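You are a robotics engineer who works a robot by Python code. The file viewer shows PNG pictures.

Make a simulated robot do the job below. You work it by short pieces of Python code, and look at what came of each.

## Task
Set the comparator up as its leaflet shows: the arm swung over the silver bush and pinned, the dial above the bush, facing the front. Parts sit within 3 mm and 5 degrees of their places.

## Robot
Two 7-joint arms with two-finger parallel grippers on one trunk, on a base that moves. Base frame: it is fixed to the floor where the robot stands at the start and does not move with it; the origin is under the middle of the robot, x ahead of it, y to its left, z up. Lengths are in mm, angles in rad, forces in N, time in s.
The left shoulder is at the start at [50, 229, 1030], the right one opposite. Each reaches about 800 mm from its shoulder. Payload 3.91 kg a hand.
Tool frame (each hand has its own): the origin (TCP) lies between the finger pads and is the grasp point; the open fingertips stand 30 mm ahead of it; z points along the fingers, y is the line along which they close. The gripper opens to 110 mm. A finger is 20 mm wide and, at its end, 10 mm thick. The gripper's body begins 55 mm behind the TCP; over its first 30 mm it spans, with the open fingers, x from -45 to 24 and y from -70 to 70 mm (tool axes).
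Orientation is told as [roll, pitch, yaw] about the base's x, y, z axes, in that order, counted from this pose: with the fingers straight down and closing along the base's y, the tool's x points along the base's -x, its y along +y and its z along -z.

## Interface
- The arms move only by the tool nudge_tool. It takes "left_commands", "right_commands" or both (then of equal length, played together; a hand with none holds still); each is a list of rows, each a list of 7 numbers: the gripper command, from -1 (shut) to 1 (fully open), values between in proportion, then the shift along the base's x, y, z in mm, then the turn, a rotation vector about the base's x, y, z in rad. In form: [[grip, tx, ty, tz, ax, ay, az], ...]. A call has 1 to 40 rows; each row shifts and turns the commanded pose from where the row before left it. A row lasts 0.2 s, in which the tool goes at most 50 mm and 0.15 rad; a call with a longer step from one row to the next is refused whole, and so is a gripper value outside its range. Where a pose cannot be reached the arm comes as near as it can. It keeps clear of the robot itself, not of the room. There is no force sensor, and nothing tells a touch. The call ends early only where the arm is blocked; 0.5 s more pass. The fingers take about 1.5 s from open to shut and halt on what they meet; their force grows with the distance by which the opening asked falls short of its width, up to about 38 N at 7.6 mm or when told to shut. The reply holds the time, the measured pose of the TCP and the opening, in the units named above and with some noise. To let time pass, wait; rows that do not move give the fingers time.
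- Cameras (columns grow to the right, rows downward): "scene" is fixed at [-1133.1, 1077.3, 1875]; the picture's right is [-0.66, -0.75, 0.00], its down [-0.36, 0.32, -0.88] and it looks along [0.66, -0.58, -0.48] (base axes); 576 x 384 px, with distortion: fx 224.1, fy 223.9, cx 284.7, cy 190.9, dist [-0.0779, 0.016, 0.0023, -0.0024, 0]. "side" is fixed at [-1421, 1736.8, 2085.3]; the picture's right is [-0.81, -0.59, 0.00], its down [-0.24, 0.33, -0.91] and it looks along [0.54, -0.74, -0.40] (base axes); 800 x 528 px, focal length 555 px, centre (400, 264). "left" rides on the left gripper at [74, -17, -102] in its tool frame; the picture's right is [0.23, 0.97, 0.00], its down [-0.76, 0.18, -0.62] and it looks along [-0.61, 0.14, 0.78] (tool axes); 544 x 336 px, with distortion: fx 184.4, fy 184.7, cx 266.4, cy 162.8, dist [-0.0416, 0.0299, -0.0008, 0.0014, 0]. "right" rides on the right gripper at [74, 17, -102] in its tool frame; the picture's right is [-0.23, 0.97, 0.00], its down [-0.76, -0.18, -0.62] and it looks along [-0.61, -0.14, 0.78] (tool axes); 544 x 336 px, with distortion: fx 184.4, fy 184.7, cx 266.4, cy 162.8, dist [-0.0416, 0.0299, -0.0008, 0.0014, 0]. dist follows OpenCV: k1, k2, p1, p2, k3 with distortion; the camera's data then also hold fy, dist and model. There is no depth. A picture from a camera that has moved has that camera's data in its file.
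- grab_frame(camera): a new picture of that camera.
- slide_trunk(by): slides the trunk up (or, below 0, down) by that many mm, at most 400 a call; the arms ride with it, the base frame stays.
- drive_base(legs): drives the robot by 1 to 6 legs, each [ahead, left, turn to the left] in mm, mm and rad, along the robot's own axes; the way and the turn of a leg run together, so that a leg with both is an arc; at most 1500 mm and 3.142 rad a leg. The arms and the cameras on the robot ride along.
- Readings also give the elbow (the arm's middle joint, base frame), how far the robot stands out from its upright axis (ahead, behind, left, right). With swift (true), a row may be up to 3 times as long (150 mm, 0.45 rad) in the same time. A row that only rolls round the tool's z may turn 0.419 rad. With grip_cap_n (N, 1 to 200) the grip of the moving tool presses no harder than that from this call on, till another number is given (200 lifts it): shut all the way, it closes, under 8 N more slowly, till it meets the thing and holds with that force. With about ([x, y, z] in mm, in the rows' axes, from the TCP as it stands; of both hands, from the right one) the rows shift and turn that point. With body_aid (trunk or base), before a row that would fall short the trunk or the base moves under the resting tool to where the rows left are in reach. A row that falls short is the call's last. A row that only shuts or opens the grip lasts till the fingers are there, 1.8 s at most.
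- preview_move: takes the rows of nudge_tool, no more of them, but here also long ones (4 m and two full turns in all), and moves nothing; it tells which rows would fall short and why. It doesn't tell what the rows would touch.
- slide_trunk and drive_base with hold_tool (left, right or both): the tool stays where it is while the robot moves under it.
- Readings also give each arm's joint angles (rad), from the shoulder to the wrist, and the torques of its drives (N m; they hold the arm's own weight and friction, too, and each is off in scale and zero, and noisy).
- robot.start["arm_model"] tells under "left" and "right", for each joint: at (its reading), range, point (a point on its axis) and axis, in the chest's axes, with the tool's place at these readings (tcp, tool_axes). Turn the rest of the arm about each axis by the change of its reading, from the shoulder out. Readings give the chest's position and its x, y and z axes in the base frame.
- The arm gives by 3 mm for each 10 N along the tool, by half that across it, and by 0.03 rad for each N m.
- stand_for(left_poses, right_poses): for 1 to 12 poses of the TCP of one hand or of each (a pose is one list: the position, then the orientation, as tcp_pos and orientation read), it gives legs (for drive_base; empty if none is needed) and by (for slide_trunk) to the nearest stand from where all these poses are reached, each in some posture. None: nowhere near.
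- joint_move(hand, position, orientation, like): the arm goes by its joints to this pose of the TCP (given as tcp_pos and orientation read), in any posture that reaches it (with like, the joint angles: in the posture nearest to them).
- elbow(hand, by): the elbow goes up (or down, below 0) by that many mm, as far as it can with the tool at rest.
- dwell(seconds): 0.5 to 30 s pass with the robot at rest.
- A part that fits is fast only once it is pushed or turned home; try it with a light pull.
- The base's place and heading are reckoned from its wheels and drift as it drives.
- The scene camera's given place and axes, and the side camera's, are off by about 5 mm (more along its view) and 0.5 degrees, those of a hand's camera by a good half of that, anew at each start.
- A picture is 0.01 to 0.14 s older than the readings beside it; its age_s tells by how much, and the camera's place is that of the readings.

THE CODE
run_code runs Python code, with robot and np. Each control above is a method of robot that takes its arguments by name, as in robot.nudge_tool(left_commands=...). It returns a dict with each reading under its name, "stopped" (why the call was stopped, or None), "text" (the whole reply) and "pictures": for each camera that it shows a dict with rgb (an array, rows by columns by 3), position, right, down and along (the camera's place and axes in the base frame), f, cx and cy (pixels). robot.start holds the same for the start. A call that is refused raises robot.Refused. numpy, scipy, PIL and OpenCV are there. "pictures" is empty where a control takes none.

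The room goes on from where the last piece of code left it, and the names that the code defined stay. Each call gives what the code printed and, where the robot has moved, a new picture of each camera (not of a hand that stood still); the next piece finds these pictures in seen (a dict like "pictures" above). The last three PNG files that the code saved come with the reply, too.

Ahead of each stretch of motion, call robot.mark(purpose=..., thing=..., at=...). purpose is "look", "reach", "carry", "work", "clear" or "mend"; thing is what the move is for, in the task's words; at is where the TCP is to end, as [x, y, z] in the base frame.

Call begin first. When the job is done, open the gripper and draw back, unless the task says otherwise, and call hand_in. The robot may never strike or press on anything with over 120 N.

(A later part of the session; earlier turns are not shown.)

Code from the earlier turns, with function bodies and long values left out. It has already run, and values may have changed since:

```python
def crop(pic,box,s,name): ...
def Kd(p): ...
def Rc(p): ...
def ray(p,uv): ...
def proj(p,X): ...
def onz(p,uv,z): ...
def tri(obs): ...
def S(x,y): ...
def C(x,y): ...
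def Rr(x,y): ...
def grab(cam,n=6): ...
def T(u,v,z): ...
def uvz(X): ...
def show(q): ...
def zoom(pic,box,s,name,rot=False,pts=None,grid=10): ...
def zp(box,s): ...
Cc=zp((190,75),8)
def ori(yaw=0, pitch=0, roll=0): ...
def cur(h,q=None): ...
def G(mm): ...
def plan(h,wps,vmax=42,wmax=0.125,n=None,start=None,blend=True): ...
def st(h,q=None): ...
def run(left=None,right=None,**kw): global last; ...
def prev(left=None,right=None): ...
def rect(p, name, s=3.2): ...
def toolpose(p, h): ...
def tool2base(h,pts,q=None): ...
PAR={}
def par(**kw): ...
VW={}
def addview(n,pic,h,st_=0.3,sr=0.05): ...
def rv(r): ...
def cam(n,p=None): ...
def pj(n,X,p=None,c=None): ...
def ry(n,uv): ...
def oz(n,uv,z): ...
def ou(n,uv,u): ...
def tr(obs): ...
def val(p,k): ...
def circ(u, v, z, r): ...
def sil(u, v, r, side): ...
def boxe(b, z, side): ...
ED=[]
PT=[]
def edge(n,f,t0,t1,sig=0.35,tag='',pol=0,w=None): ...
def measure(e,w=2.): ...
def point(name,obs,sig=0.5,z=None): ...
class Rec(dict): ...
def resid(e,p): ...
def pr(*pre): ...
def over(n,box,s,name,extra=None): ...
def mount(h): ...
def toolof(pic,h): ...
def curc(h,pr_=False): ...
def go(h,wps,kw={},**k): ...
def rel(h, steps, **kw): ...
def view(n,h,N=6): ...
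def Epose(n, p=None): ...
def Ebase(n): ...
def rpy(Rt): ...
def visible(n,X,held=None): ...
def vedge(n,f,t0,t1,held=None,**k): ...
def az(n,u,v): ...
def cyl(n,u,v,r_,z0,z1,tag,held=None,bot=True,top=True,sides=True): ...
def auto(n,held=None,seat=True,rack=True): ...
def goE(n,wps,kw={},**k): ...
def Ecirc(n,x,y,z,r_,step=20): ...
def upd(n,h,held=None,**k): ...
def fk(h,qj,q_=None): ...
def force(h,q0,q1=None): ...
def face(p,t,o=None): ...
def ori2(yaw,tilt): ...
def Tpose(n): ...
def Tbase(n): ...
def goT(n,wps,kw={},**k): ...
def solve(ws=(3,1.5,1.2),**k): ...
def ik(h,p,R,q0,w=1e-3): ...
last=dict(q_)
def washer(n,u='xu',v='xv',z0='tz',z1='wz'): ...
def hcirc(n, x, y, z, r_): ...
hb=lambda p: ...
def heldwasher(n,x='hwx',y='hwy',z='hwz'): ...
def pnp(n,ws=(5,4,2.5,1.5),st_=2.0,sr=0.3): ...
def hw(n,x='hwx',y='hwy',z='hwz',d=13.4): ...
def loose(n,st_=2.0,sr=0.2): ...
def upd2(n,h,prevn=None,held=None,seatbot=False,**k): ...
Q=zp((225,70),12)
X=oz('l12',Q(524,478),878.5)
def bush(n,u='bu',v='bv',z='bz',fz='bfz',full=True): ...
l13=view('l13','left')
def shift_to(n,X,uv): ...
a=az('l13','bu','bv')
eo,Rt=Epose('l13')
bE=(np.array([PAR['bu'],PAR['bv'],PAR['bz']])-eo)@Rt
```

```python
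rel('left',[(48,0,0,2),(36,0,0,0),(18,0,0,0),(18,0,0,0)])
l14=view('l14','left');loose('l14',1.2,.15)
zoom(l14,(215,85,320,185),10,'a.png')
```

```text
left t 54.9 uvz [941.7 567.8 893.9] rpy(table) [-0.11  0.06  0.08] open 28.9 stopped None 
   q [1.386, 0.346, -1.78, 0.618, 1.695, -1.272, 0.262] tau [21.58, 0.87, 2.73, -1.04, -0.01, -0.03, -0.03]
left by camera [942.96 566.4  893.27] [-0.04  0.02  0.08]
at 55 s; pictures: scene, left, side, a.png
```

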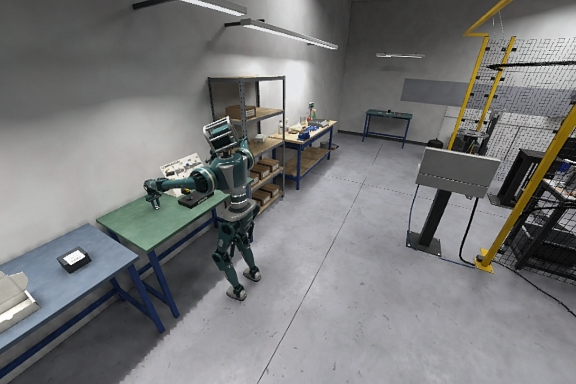

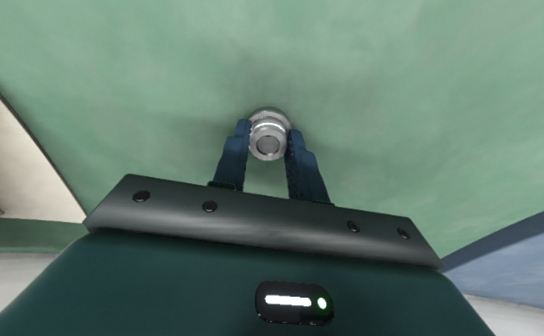

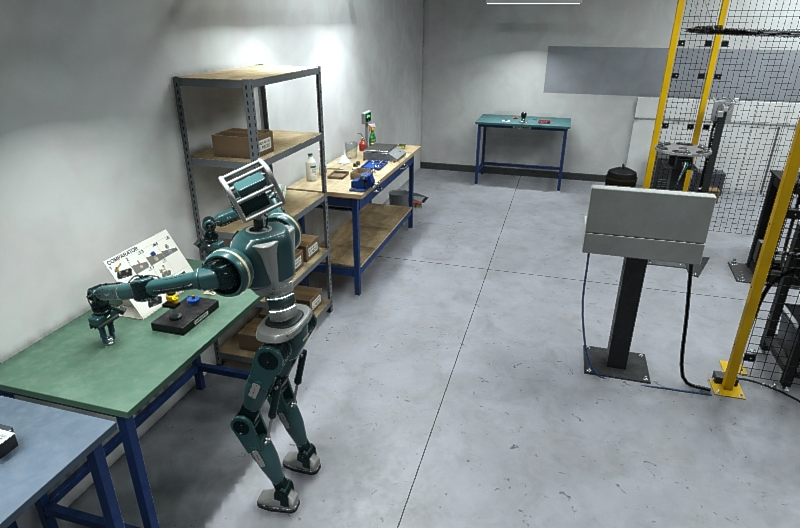

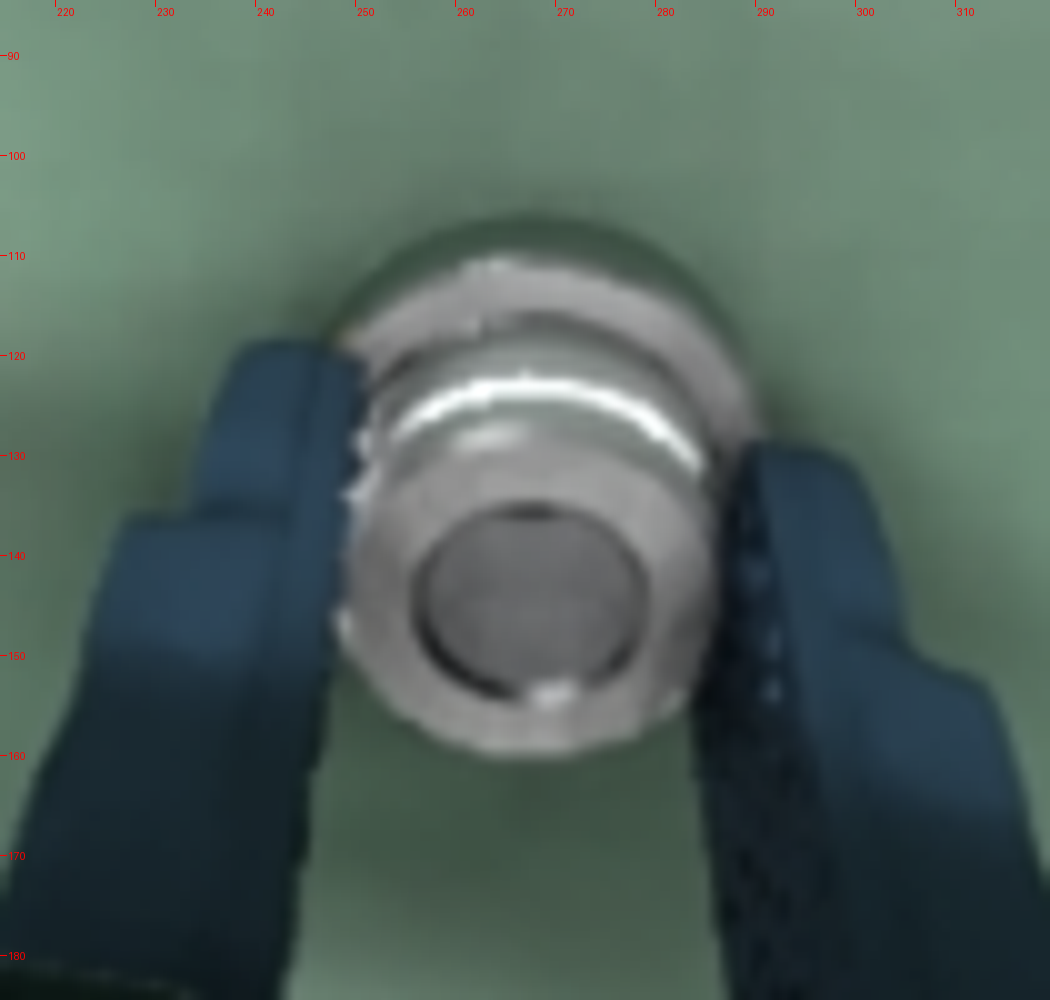

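```python
def heldbush(n,s):
    par(**{s+'x':PAR.get('hbx',-.5),s+'y':PAR.get('hby',1.0),s+'z':(PAR.get('hbz',14.3),.5),s+'X':PAR.get('hbX',-.5),s+'Y':PAR.get('hbY',1.0)})
    x,y,z,X_,Y_=[s+k for k in 'xyzXY']
    edge(n,hcirc(n,x,y,z,'br'),0,350,tag='hb');edge(n,hcirc(n,x,y,z,'bR'),115,240,tag='hb')
    edge(n,hcirc(n,X_,Y_,lambda p:p[z]+p['bz']-p['bfz'],'bF'),-50,60,tag='hb',w=2);edge(n,hcirc(n,X_,Y_,lambda p:p[z]+p['bz']-p['tz'],'bF'),-50,40,tag='hb',w=1.5)
heldbush('l14','hb');vedge('l14',boxe('T','tz','L'),-.98,.98,tag='TL',sig=.6)
solve((2,1.5,1.2));pr('hb','bz','tz');print(Epose('l14')[0])
over('l14',(215,85,320,185),10,'a.png')
robot.mark(purpose='carry',thing='silver bush',at=list(T(768.5,234,961)))
hx,hy=PAR['hbX'],PAR['hbY'];tu,tv=PAR['p2u']+hx,PAR['p2v']-hy
goE('l14',[(T(940,565,935),ori(),18),(T(900,535,1020),ori(),18),(T(825,455,1082),ori(),18),(T(778,290,1082),ori(),18),(T(tu,tv,1040),ori(),18),(T(tu,tv,989),ori(),18)],vmax=42)
l15=view('l15','left');loose('l15')
auto('l15',held=(22,12,44),seat=False)
par(w2u=PAR['su'],w2v=PAR['sv']);wtop=lambda p:p['sz']+p['wz']-p['tz']
edge('l11',circ('w2u','w2v',wtop,'wR'),0,355,tag='wash2')
print(pnp('l15'))
vedge('l15',circ('w2u','w2v',wtop,'wR'),95,265,held=(22,12,44),tag='wash2',w=2);heldbush('l15','hc')
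solve((2,1.5,1.2));pr('hc','w2','p2','pz','su','sv')
def hbot(n,s):
    eo,Rt=Epose(n);return eo+Rt@np.array([PAR[s+'X'],PAR[s+'Y'],PAR[s+'z']+PAR['bz']-PAR['tz']])
print('bush bottom',hbot('l15','hc'),rpy(Epose('l15')[1]))
over('l15',(215,70,320,170),10,'b.png')
```

```text
tz=851.40(1.33)  bz=879.09(1.36)  hbx=0.03(0.35)  hby=0.91(0.16)  hbz=14.12(0.47)  hbX=-0.18(0.28)  hbY=0.91(0.20)
[942.324 566.144 893.711]
left t 58.6 uvz [769.2 234.7 987. ] rpy(table) [ 0.   -0.06  0.2 ] open 28.9 stopped None 
   q [1.611, -0.005, -1.796, 1.344, 1.66, -1.36, 1.328] tau [17.95, 0.71, 4.57, -0.44, -0.06, 0.07, 0.05]
[-0.582 -3.923 -0.403  0.709 -0.302  0.221]
su=768.76(0.56)  sv=234.04(0.55)  pz=936.58(0.69)  p2u=768.37(0.91)  p2v=233.45(0.62)  w2u=768.26(0.61)  w2v=233.74(0.59)  hcx=-0.12(0.35)  hcy=0.98(0.17)  hcz=14.13(0.47)  hcX=-0.33(0.27)  hcY=0.75(0.20)
bush bottom [769.235 233.505 946.131] [ 0.102 -0.263  0.274]
at 59 s; pictures: scene, left, side, a.png, b.png
```

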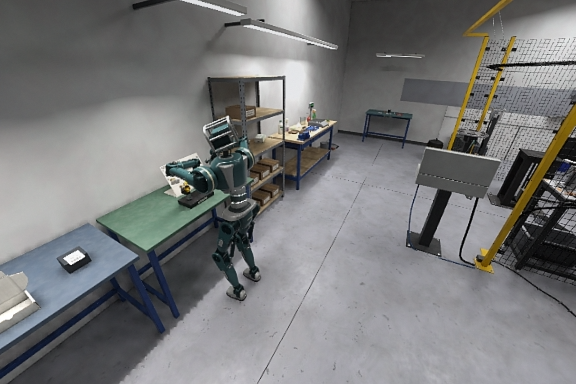

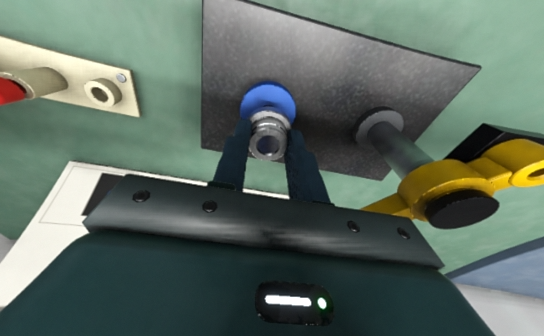

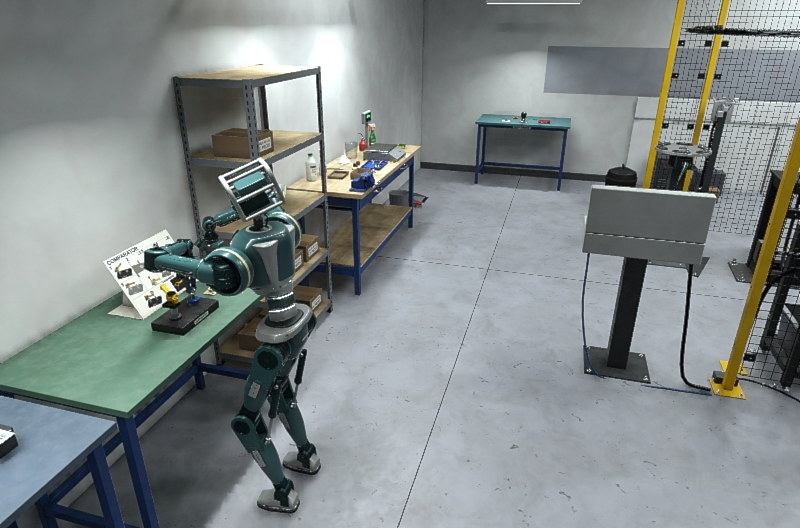

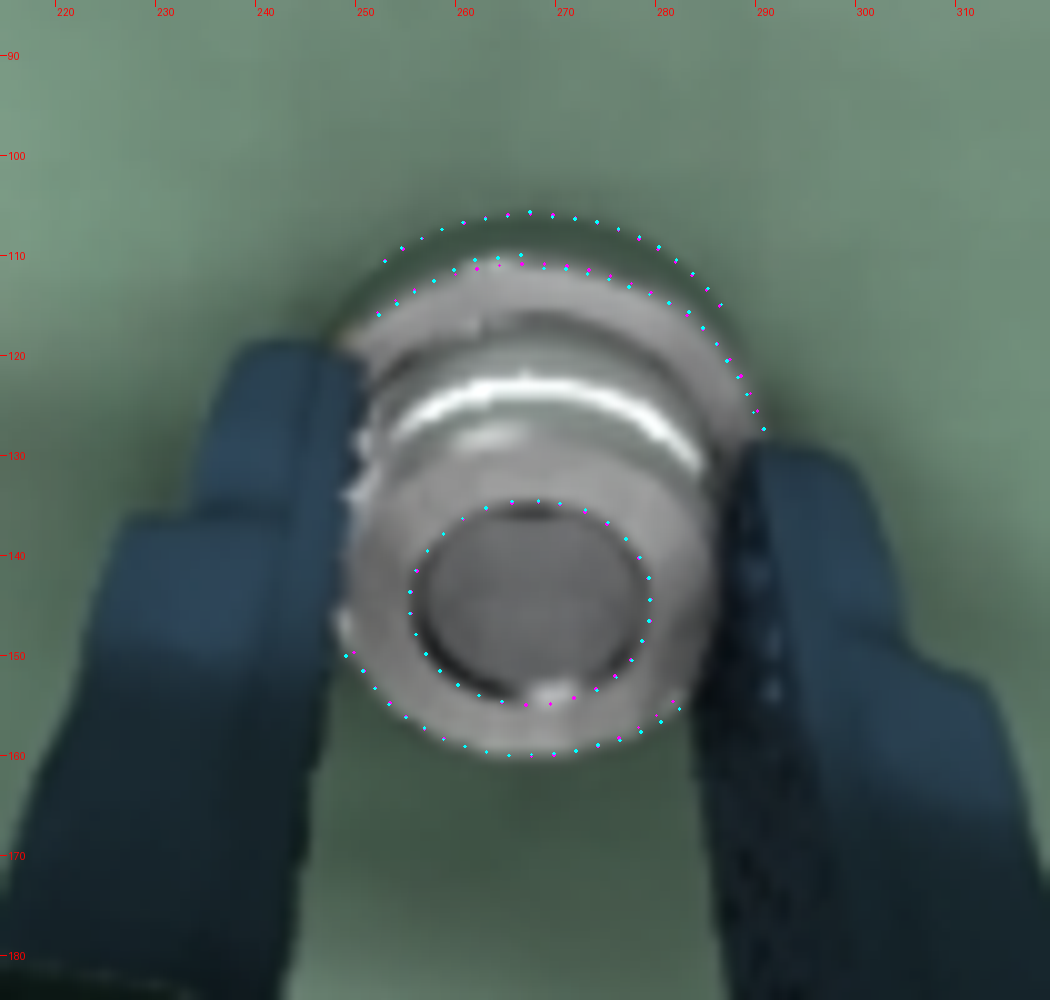

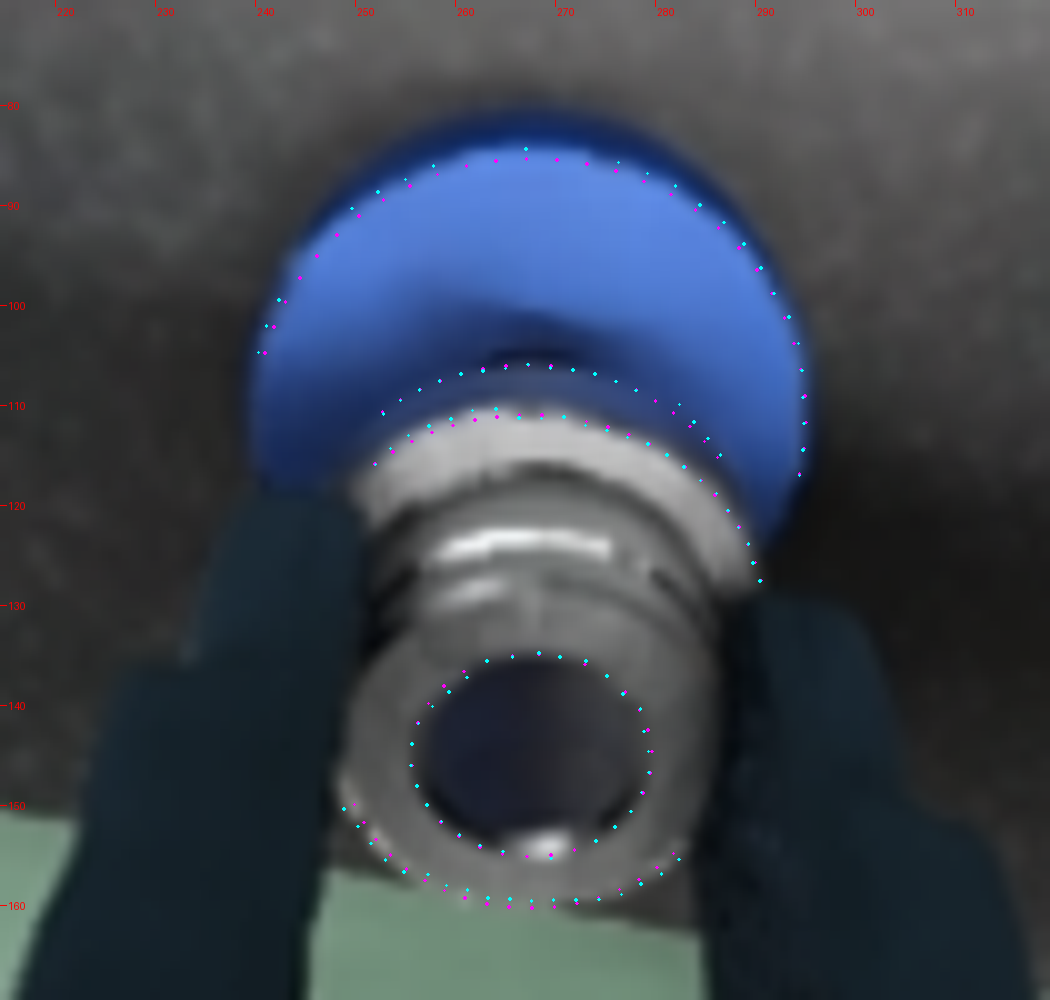

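```python
def res(n):
    for e in ED:
        if e['n']==n:
            r_=resid(e,PAR)[e['ok']];print(e['tag'],len(r_),'/',len(e['t']),'%.2f %.2f'%(r_.mean(),r_.std()) if len(r_) else '',end=' | ')
    print()
res('l15');res('l11');res('l8');pr('l15','l11','l8')
over('l15',(0,0,544,240),3,'a.png');over('l15',(190,0,330,60),10,'b.png')
```

```text
BF 24 / 30 0.57 0.35 | BB 19 / 19 -0.46 0.15 | BL 30 / 30 -0.15 0.06 | BR 30 / 30 0.06 0.55 | KF 30 / 30 -0.07 0.16 | KB 30 / 30 0.03 0.14 | KL 21 / 21 -0.03 0.11 | k1bot 16 / 16 -0.02 0.12 | k2bot 15 / 15 -0.04 0.07 | k2sil 13 / 13 -0.11 0.29 | k2sil 13 / 16 0.01 0.34 | wash2 23 / 30 0.55 0.38 | hb 28 / 30 0.11 0.25 | hb 18 / 18 -0.06 0.69 | hb 23 / 23 -0.09 0.41 | hb 17 / 18 -0.10 0.33 | 
BF 30 / 30 -0.12 0.18 | BB 30 / 30 -0.06 0.13 | BB 6 / 6 0.10 0.14 | BL 30 / 30 0.08 0.13 | BR 27 / 30 0.05 0.18 | KF 30 / 30 -0.04 0.07 | KB 30 / 30 0.02 0.10 | KL 20 / 20 -0.13 0.10 | k1bot 15 / 15 0.03 0.12 | k2bot 14 / 14 -0.10 0.06 | k2sil 10 / 11 -0.05 0.19 | k2sil 10 / 13 0.12 0.20 | k3bot 9 / 9 0.02 0.09 | peg3 12 / 12 0.03 0.12 | wash2 30 / 30 0.12 0.34 | 
BF 30 / 30 -0.10 0.18 | BB 4 / 4 -0.07 0.15 | BB 4 / 4 -0.08 0.16 | BB 10 / 10 0.18 0.13 | BL 30 / 30 0.08 0.14 | BR 26 / 30 0.10 0.17 | KF 30 / 30 -0.03 0.10 | KB 30 / 30 -0.05 0.13 | KL 22 / 22 -0.20 0.11 | k1bot 17 / 17 -0.06 0.11 | k2bot 17 / 17 -0.11 0.06 | k2sil 15 / 15 -0.16 0.27 | k2sil 10 / 11 0.09 0.16 | seatR 4 / 4 0.09 0.14 | seatbot 17 / 17 -0.15 0.15 | 
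l8_t0=0.39(0.66)  l8_r0=-0.03(0.12)  l8_t1=0.26(0.68)  l8_r1=-0.04(0.07)  l8_t2=1.62(0.58)  l8_r2=-0.04(0.07)  l11_t0=0.42(0.67)  l11_r0=-0.00(0.13)  l11_t1=-1.80(0.74)  l11_r1=0.05(0.07)  l11_t2=1.11(0.60)  l11_r2=0.04(0.07)  l15_t0=-0.48(0.70)  l15_r0=0.18(0.14)  l15_t1=-1.82(0.75)  l15_r1=-0.26(0.08)  l15_t2=0.52(0.60)  l15_r2=0.18(0.07)
at 59 s; pictures: a.png, b.png
```

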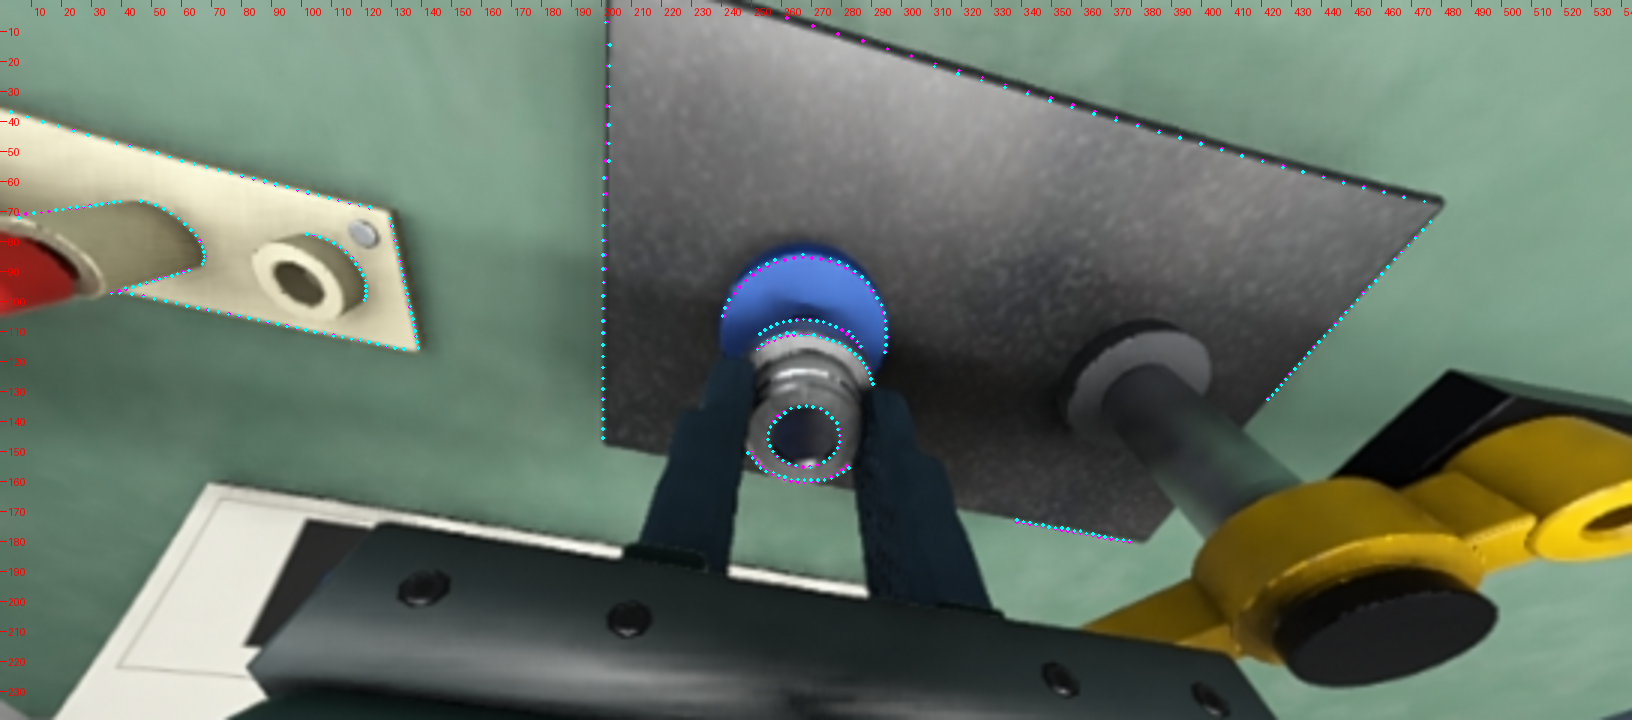

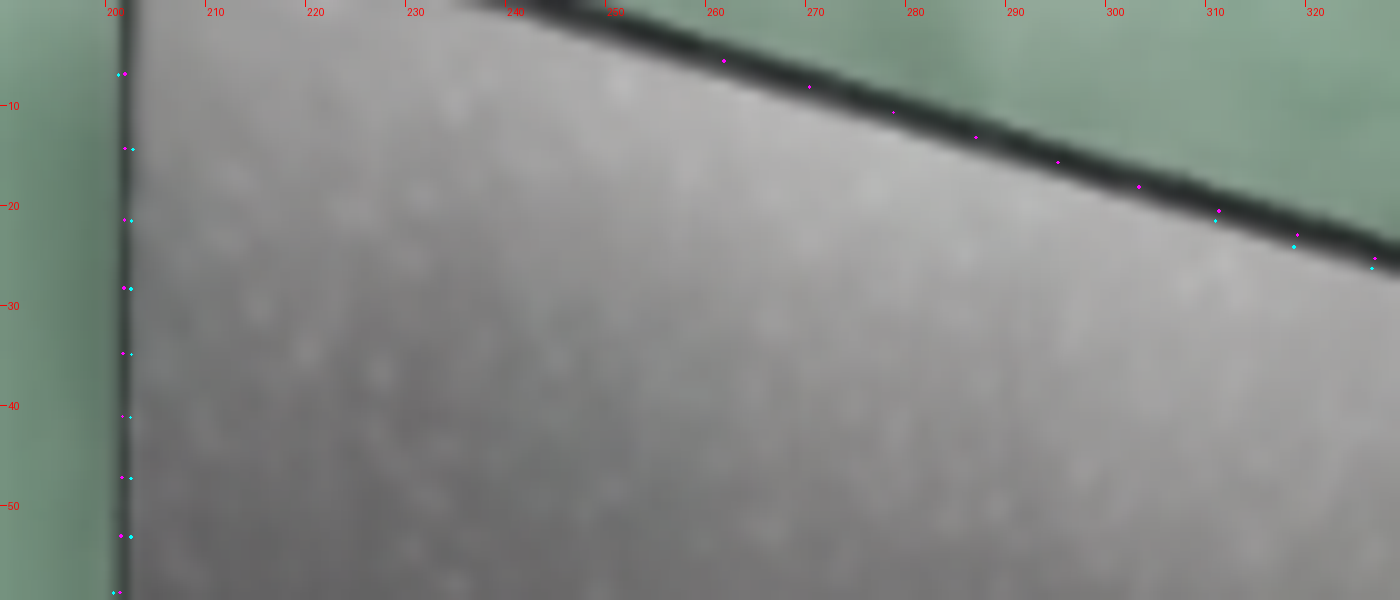

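```python
def setpol():
    for e in ED:
        if e['tag'] in('BF','BB','BL','BR') and not e['pol'] and e['n'] not in('r1','l1','r3'):
            n=e['n'];t=e['t'][len(e['t'])//2:][:1];X=e['f'](PAR,t,None);uv=pj(n,X)[0];tg=pj(n,e['f'](PAR,t+1e-3*np.sign(e['t'][-1]-e['t'][0]),None))[0]-uv;nm=np.array([tg[1],-tg[0]])
            out={'BF':[-1,0,0],'BB':[1,0,0],'BL':[0,1,0],'BR':[0,-1,0]}[e['tag']]
            e['pol']=int(np.sign((pj(n,X+np.array(out))[0]-uv)@nm))
_auto=auto
def auto(n,**k): _auto(n,**k);setpol()
setpol()
for e in ED:
    if e['n']=='l15' and not e['tag'].startswith('h'): e['w']=None if e['tag']!='wash2' else 1.6
print(pnp('l15',ws=(3.5,2.5,1.5)))
solve((1.5,1.2,1.2));res('l15');pr('hc','w2','p2','pz','su','sv','sz','l15')
print('bush bottom',hbot('l15','hc'),rpy(Epose('l15')[1]))
```

```text
[ 0.371 -0.651  1.755  0.032 -0.001  0.039]
BF 30 / 30 -0.03 0.14 | BB 19 / 19 0.08 0.13 | BL 30 / 30 0.04 0.14 | BR 30 / 30 0.03 0.14 | KF 30 / 30 -0.01 0.11 | KB 30 / 30 -0.00 0.12 | KL 21 / 21 -0.13 0.11 | k1bot 16 / 16 -0.02 0.13 | k2bot 15 / 15 -0.05 0.07 | k2sil 13 / 13 -0.12 0.28 | k2sil 12 / 16 0.10 0.15 | wash2 30 / 30 0.05 0.18 | hb 28 / 30 0.11 0.25 | hb 17 / 18 -0.03 0.64 | hb 23 / 23 -0.10 0.41 | hb 17 / 18 -0.10 0.33 | 
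su=768.75(0.56)  sv=234.06(0.55)  sz=905.47(1.32)  pz=936.58(0.69)  p2u=768.44(0.91)  p2v=233.47(0.61)  l15_t0=0.16(0.67)  l15_r0=-0.05(0.13)  l15_t1=-0.37(0.72)  l15_r1=-0.05(0.07)  l15_t2=1.75(0.59)  l15_r2=0.05(0.07)  w2u=768.63(0.60)  w2v=233.75(0.58)  hcx=-0.12(0.35)  hcy=1.01(0.18)  hcz=14.14(0.47)  hcX=-0.34(0.27)  hcY=0.76(0.20)
bush bottom [770.648 233.996 945.66 ] [-0.067 -0.026  0.005]
at 59 s; pictures: none, as the robot has not moved
```

```python
rel('left',[(18,-1.3,-0.3,-3),(18,-0.8,-0.2,-4)])
def updb(n,prevn):
    upd2(n,'left',prevn,(22,12,44),seat=False)
    vedge(n,circ('w2u','w2v',wtop,'wR'),95,265,held=(22,12,44),tag='wash2',w=1.6);pnp(n,ws=(1.5,1.2));res(n);print('bush bottom',hbot(n,'hc'),rpy(Epose(n)[1]))
updb('l16','l15')
```

```text
left t 59.4 uvz [766.9 234.2 980.8] rpy(table) [0.   0.06 0.2 ] open 28.9 stopped None 
   q [1.599, -0.003, -1.803, 1.353, 1.649, -1.349, 1.337] tau [18.07, 0.7, 4.71, -0.34, -0.06, 0.08, 0.07]
left by camera [768.25 234.65 981.96] [-0.03 -0.05  0.1 ]
l16 E [767.48 233.64 981.16] [-0.08  0.01 -0.01] [-0.59 -0.68  0.57 -0.08 -0.04  0.07]
BF 30 / 30 -0.03 0.22 | BB 17 / 17 0.07 0.13 | BL 30 / 30 0.06 0.16 | BR 30 / 30 0.13 0.08 | KF 30 / 30 -0.03 0.07 | KB 30 / 30 0.01 0.13 | KL 22 / 22 -0.21 0.09 | k1bot 16 / 16 -0.03 0.12 | k2bot 16 / 16 -0.07 0.10 | k2sil 13 / 14 -0.11 0.14 | k2sil 11 / 13 0.08 0.13 | wash2 30 / 30 0.07 0.24 | 
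bush bottom [767.829 234.273 939.319] [-0.063  0.021 -0.006]
at 59 s; pictures: scene, left, side
```

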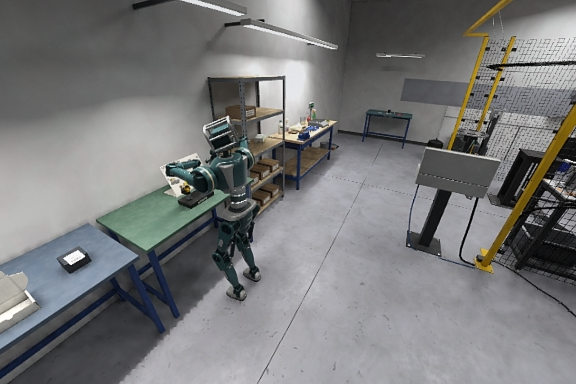

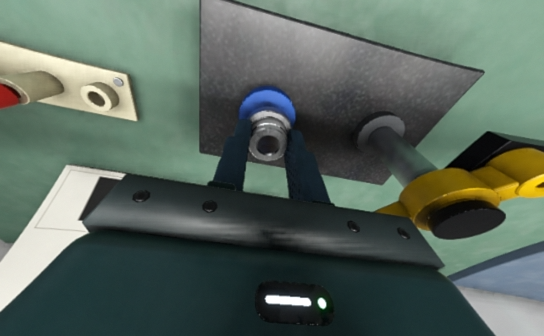

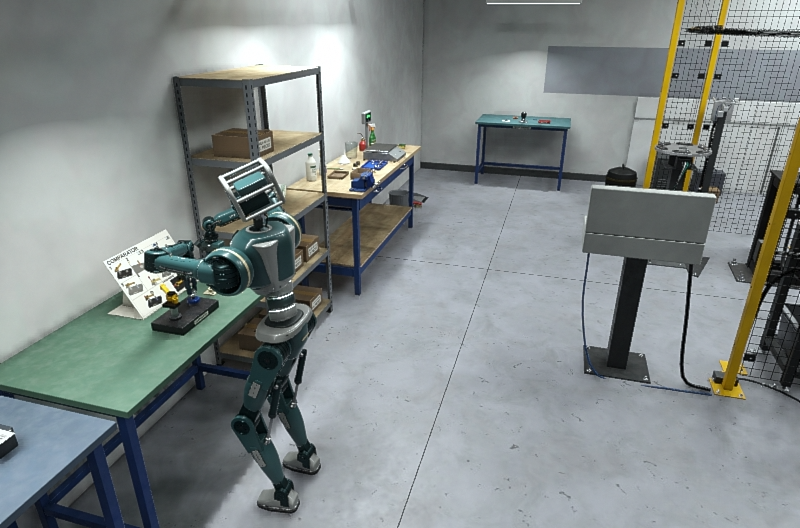

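```python
qa=dict(last)
rel('left',[(18,0.5,-0.6,-1),(18,0,0,-2),(18,0,0,-2.5),(18,0,0,-3)])
print('F',force('left',qa));updb('l17','l16')
over('l17',(215,75,320,175),10,'a.png',extra=hcirc('l17','hcx','hcy','hcz','br')(PAR,np.arange(0,360,20)))
```

```text
left t 60.4 uvz [766.6 233.  974. ] rpy(table) [ 0.   -0.06  0.2 ] open 28.9 stopped None 
   q [1.585, -0.014, -1.81, 1.339, 1.639, -1.34, 1.337] tau [18.13, -0.36, 4.71, -0.64, -0.03, 0.07, -0.02]
left by camera [768.71 231.5  974.79] [-0.06 -0.09  0.22]
F [-0.1 -0.4 -0. ]
l17 E [767.62 231.54 973.53] [-0.06 -0.02  0.02] [ 0.52 -1.04  0.89 -0.07 -0.03 -0.03]
BF 30 / 30 -0.02 0.21 | BB 19 / 19 0.08 0.11 | BL 30 / 30 0.05 0.16 | BR 30 / 30 0.09 0.11 | KF 30 / 30 -0.04 0.09 | KB 30 / 30 -0.03 0.13 | KL 22 / 22 -0.15 0.11 | k1bot 17 / 17 -0.02 0.11 | k2bot 17 / 17 -0.10 0.08 | k2sil 13 / 14 -0.19 0.24 | k2sil 11 / 13 0.15 0.22 | wash2 30 / 30 0.13 0.30 | 
bush bottom [768.017 232.215 931.699] [-0.053  0.013  0.022]
at 60 s; pictures: scene, left, side, a.png
```

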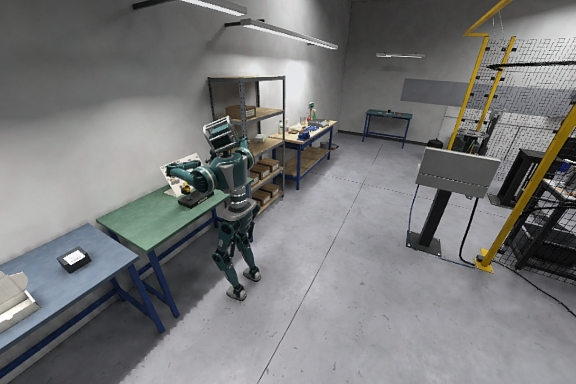

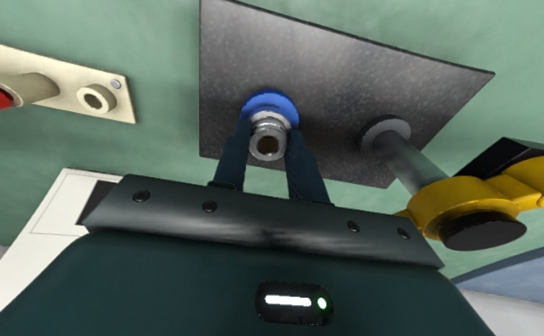

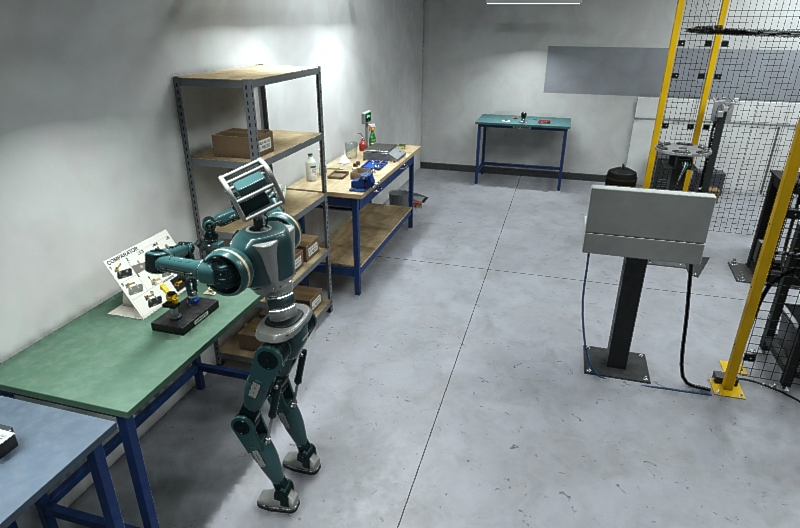

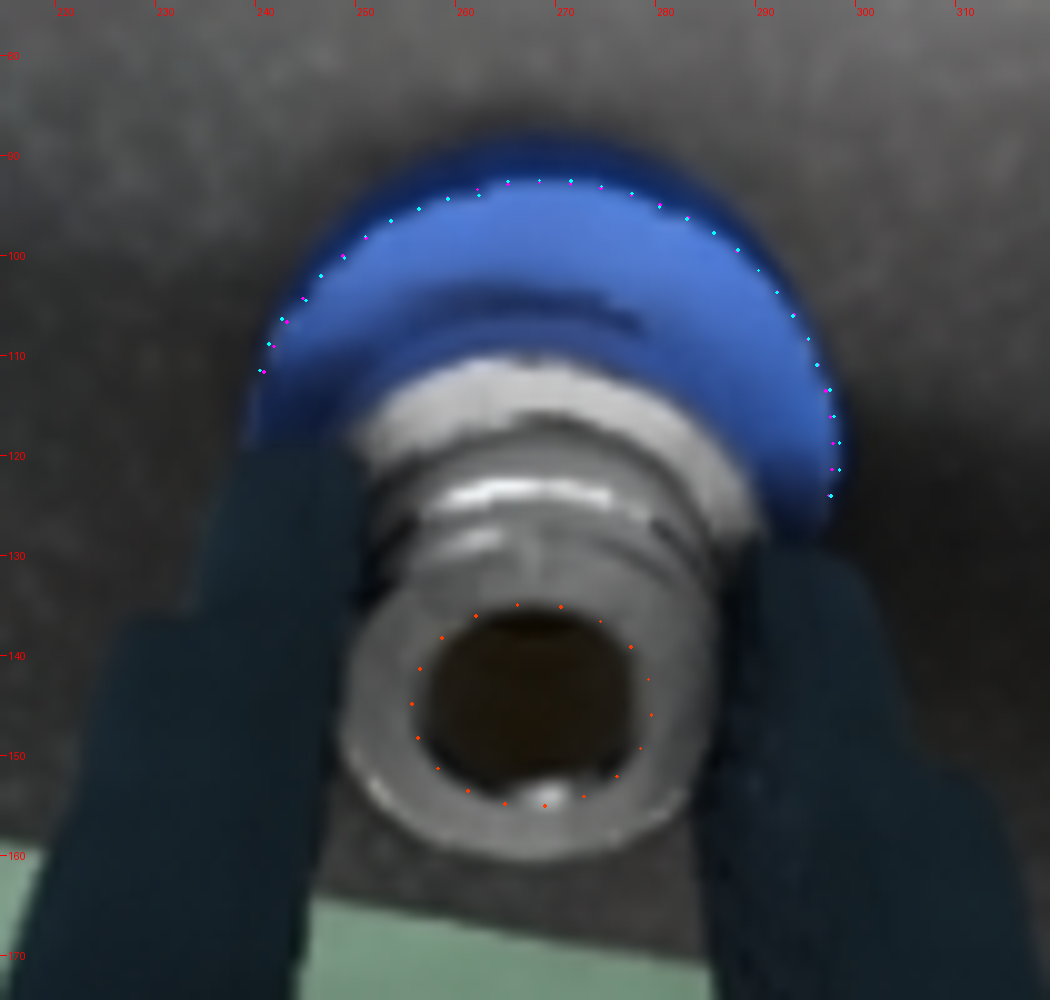

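```python
rel('left',[(18,0.3,0.7,-3),(18,0.3,0.6,-4),(18,0,0,-4),(18,0,0,-3),(18,0,0,-2.5)])
print('F',force('left',qa));updb('l18','l17');print('washer top',wtop(PAR))
over('l18',(215,75,320,175),10,'a.png',extra=hcirc('l18','hcx','hcy','hcz','br')(PAR,np.arange(0,360,20)))
zoom(VW['l15']['pic'],(340,100,544,240),7,'b.png')
```

```text
left t 61.6 uvz [768.6 233.3 962.9] rpy(table) [-0.11  0.06  0.2 ] open 28.9 stopped None 
   q [1.58, -0.017, -1.838, 1.326, 1.646, -1.314, 1.326] tau [11.51, -0.56, 2.21, -1.08, -0.25, 0.34, -0.05]
left by camera [768.69 234.79 963.48] [-0.01  0.09  0.23]
F [  1.1  -2.1 -13.6]
l18 E [768.42 233.02 962.75] [-0.04  0.06  0.06] [-1.36 -0.6   0.71  0.02 -0.    0.03]
BF 30 / 30 -0.07 0.20 | BB 12 / 12 -0.03 0.13 | BB 17 / 17 0.13 0.12 | BL 30 / 30 0.06 0.13 | BR 30 / 30 -0.01 0.15 | KF 30 / 30 -0.02 0.08 | KB 30 / 30 -0.05 0.13 | KL 23 / 23 -0.18 0.10 | k1bot 18 / 18 -0.07 0.14 | k2bot 18 / 18 -0.10 0.12 | k2sil 16 / 17 -0.14 0.18 | k2sil 4 / 4 0.11 0.13 | wash2 30 / 30 0.01 0.23 | 
bush bottom [768.687 233.767 920.92 ] [-0.042  0.036  0.058]
washer top 918.5157712116578
at 62 s; pictures: scene, left, side, a.png, b.png
```

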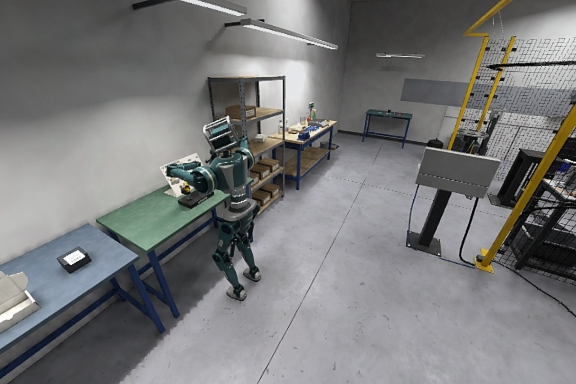

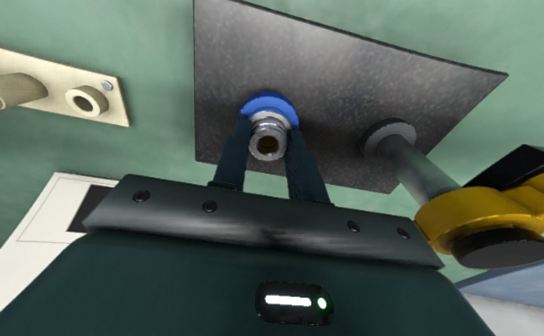

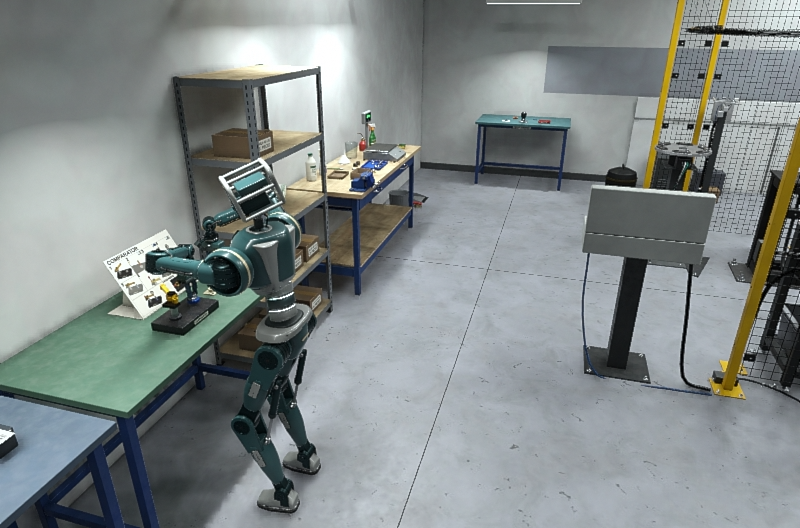

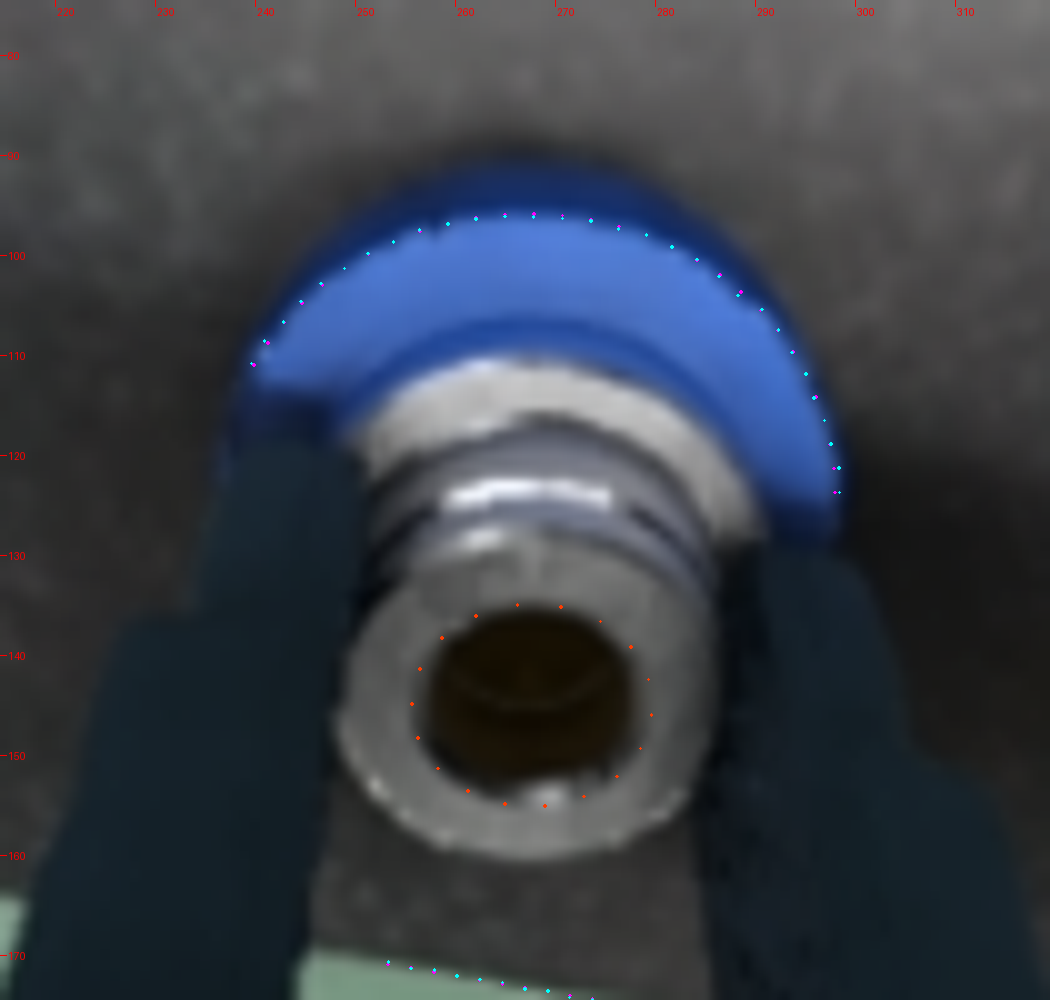

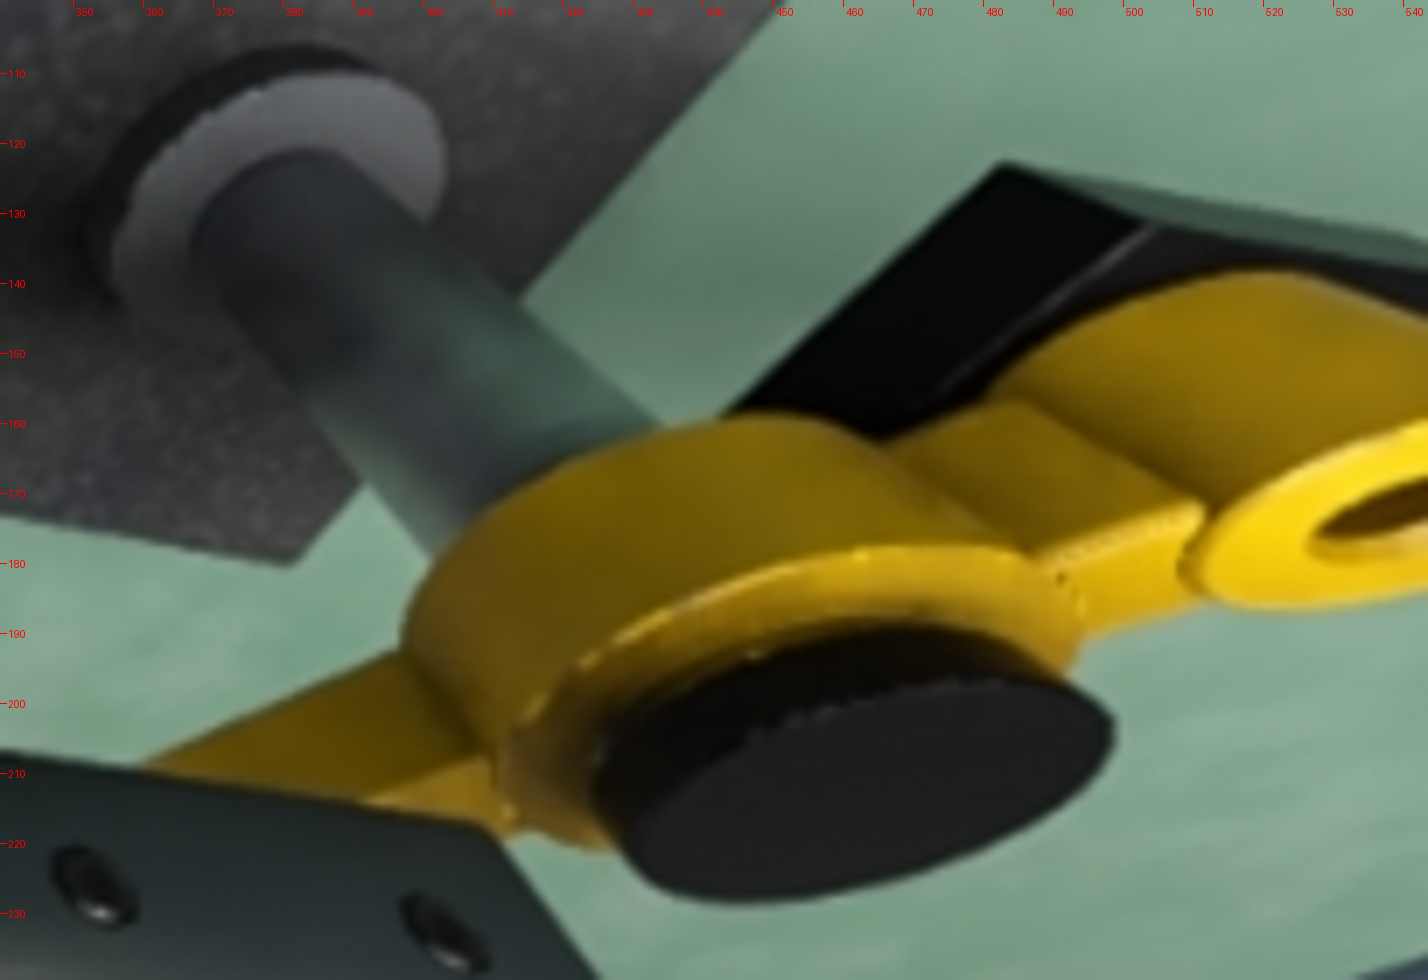

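```python
robot.mark(purpose='clear',thing='silver bush',at=list(T(768.5,233,1050)))
rel('left',[(18,0,0,2.5),(18,0,0,2.5),(46,0,0,0)])
upd2('l19','left','l18',None,seat=False)
vedge('l19',circ('w2u','w2v',wtop,'wR'),95,265,tag='wash2',w=1.6);pnp('l19',ws=(1.5,1.2))
par(b2u=768.7,b2v=233.8,b2z=948.5)
edge('l19',circ('b2u','b2v','b2z','br'),0,350,tag='b2');edge('l19',circ('b2u','b2v','b2z','bR'),-70,70,tag='b2');edge('l19',circ('b2u','b2v',lambda p:p['b2z']-p['bz']+p['bfz'],'bF'),110,250,tag='b2',w=2)
solve((2,1.5,1.2));pr('b2','w2','sz','wz','tz','bz');print(Epose('l18')[0],Epose('l19')[0],hbot('l18','hc'))
over('l19',(215,75,320,175),10,'a.png')
s2=grab('side',8);zoom(s2,(150,275,225,335),14,'b.png')
```

```text
left t 62.6 uvz [766.6 233.  963.1] rpy(table) [0.   0.06 0.2 ] open 46.2 stopped None 
   q [1.578, -0.017, -1.836, 1.333, 1.642, -1.314, 1.333] tau [17.26, -0.4, 4.51, -0.86, 0.0, 0.0, -0.05]
left by camera [767.6  233.19 964.42] [-0.05 -0.03  0.24]
l19 E [767.74 232.53 961.76] [-0.03  0.05  0.06] [-0.49 -1.09  2.64 -0.07 -0.05 -0.02]
tz=851.45(1.32)  sz=905.59(1.32)  wz=864.47(1.34)  bz=879.08(1.35)  w2u=768.61(0.58)  w2v=233.80(0.56)  b2u=767.97(0.76)  b2v=233.49(0.59)  b2z=949.65(1.53)
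[768.322 233.088 962.873] [767.624 232.556 961.873] [768.629 233.798 921.118]
at 63 s; pictures: scene, left, side, a.png, b.png
```

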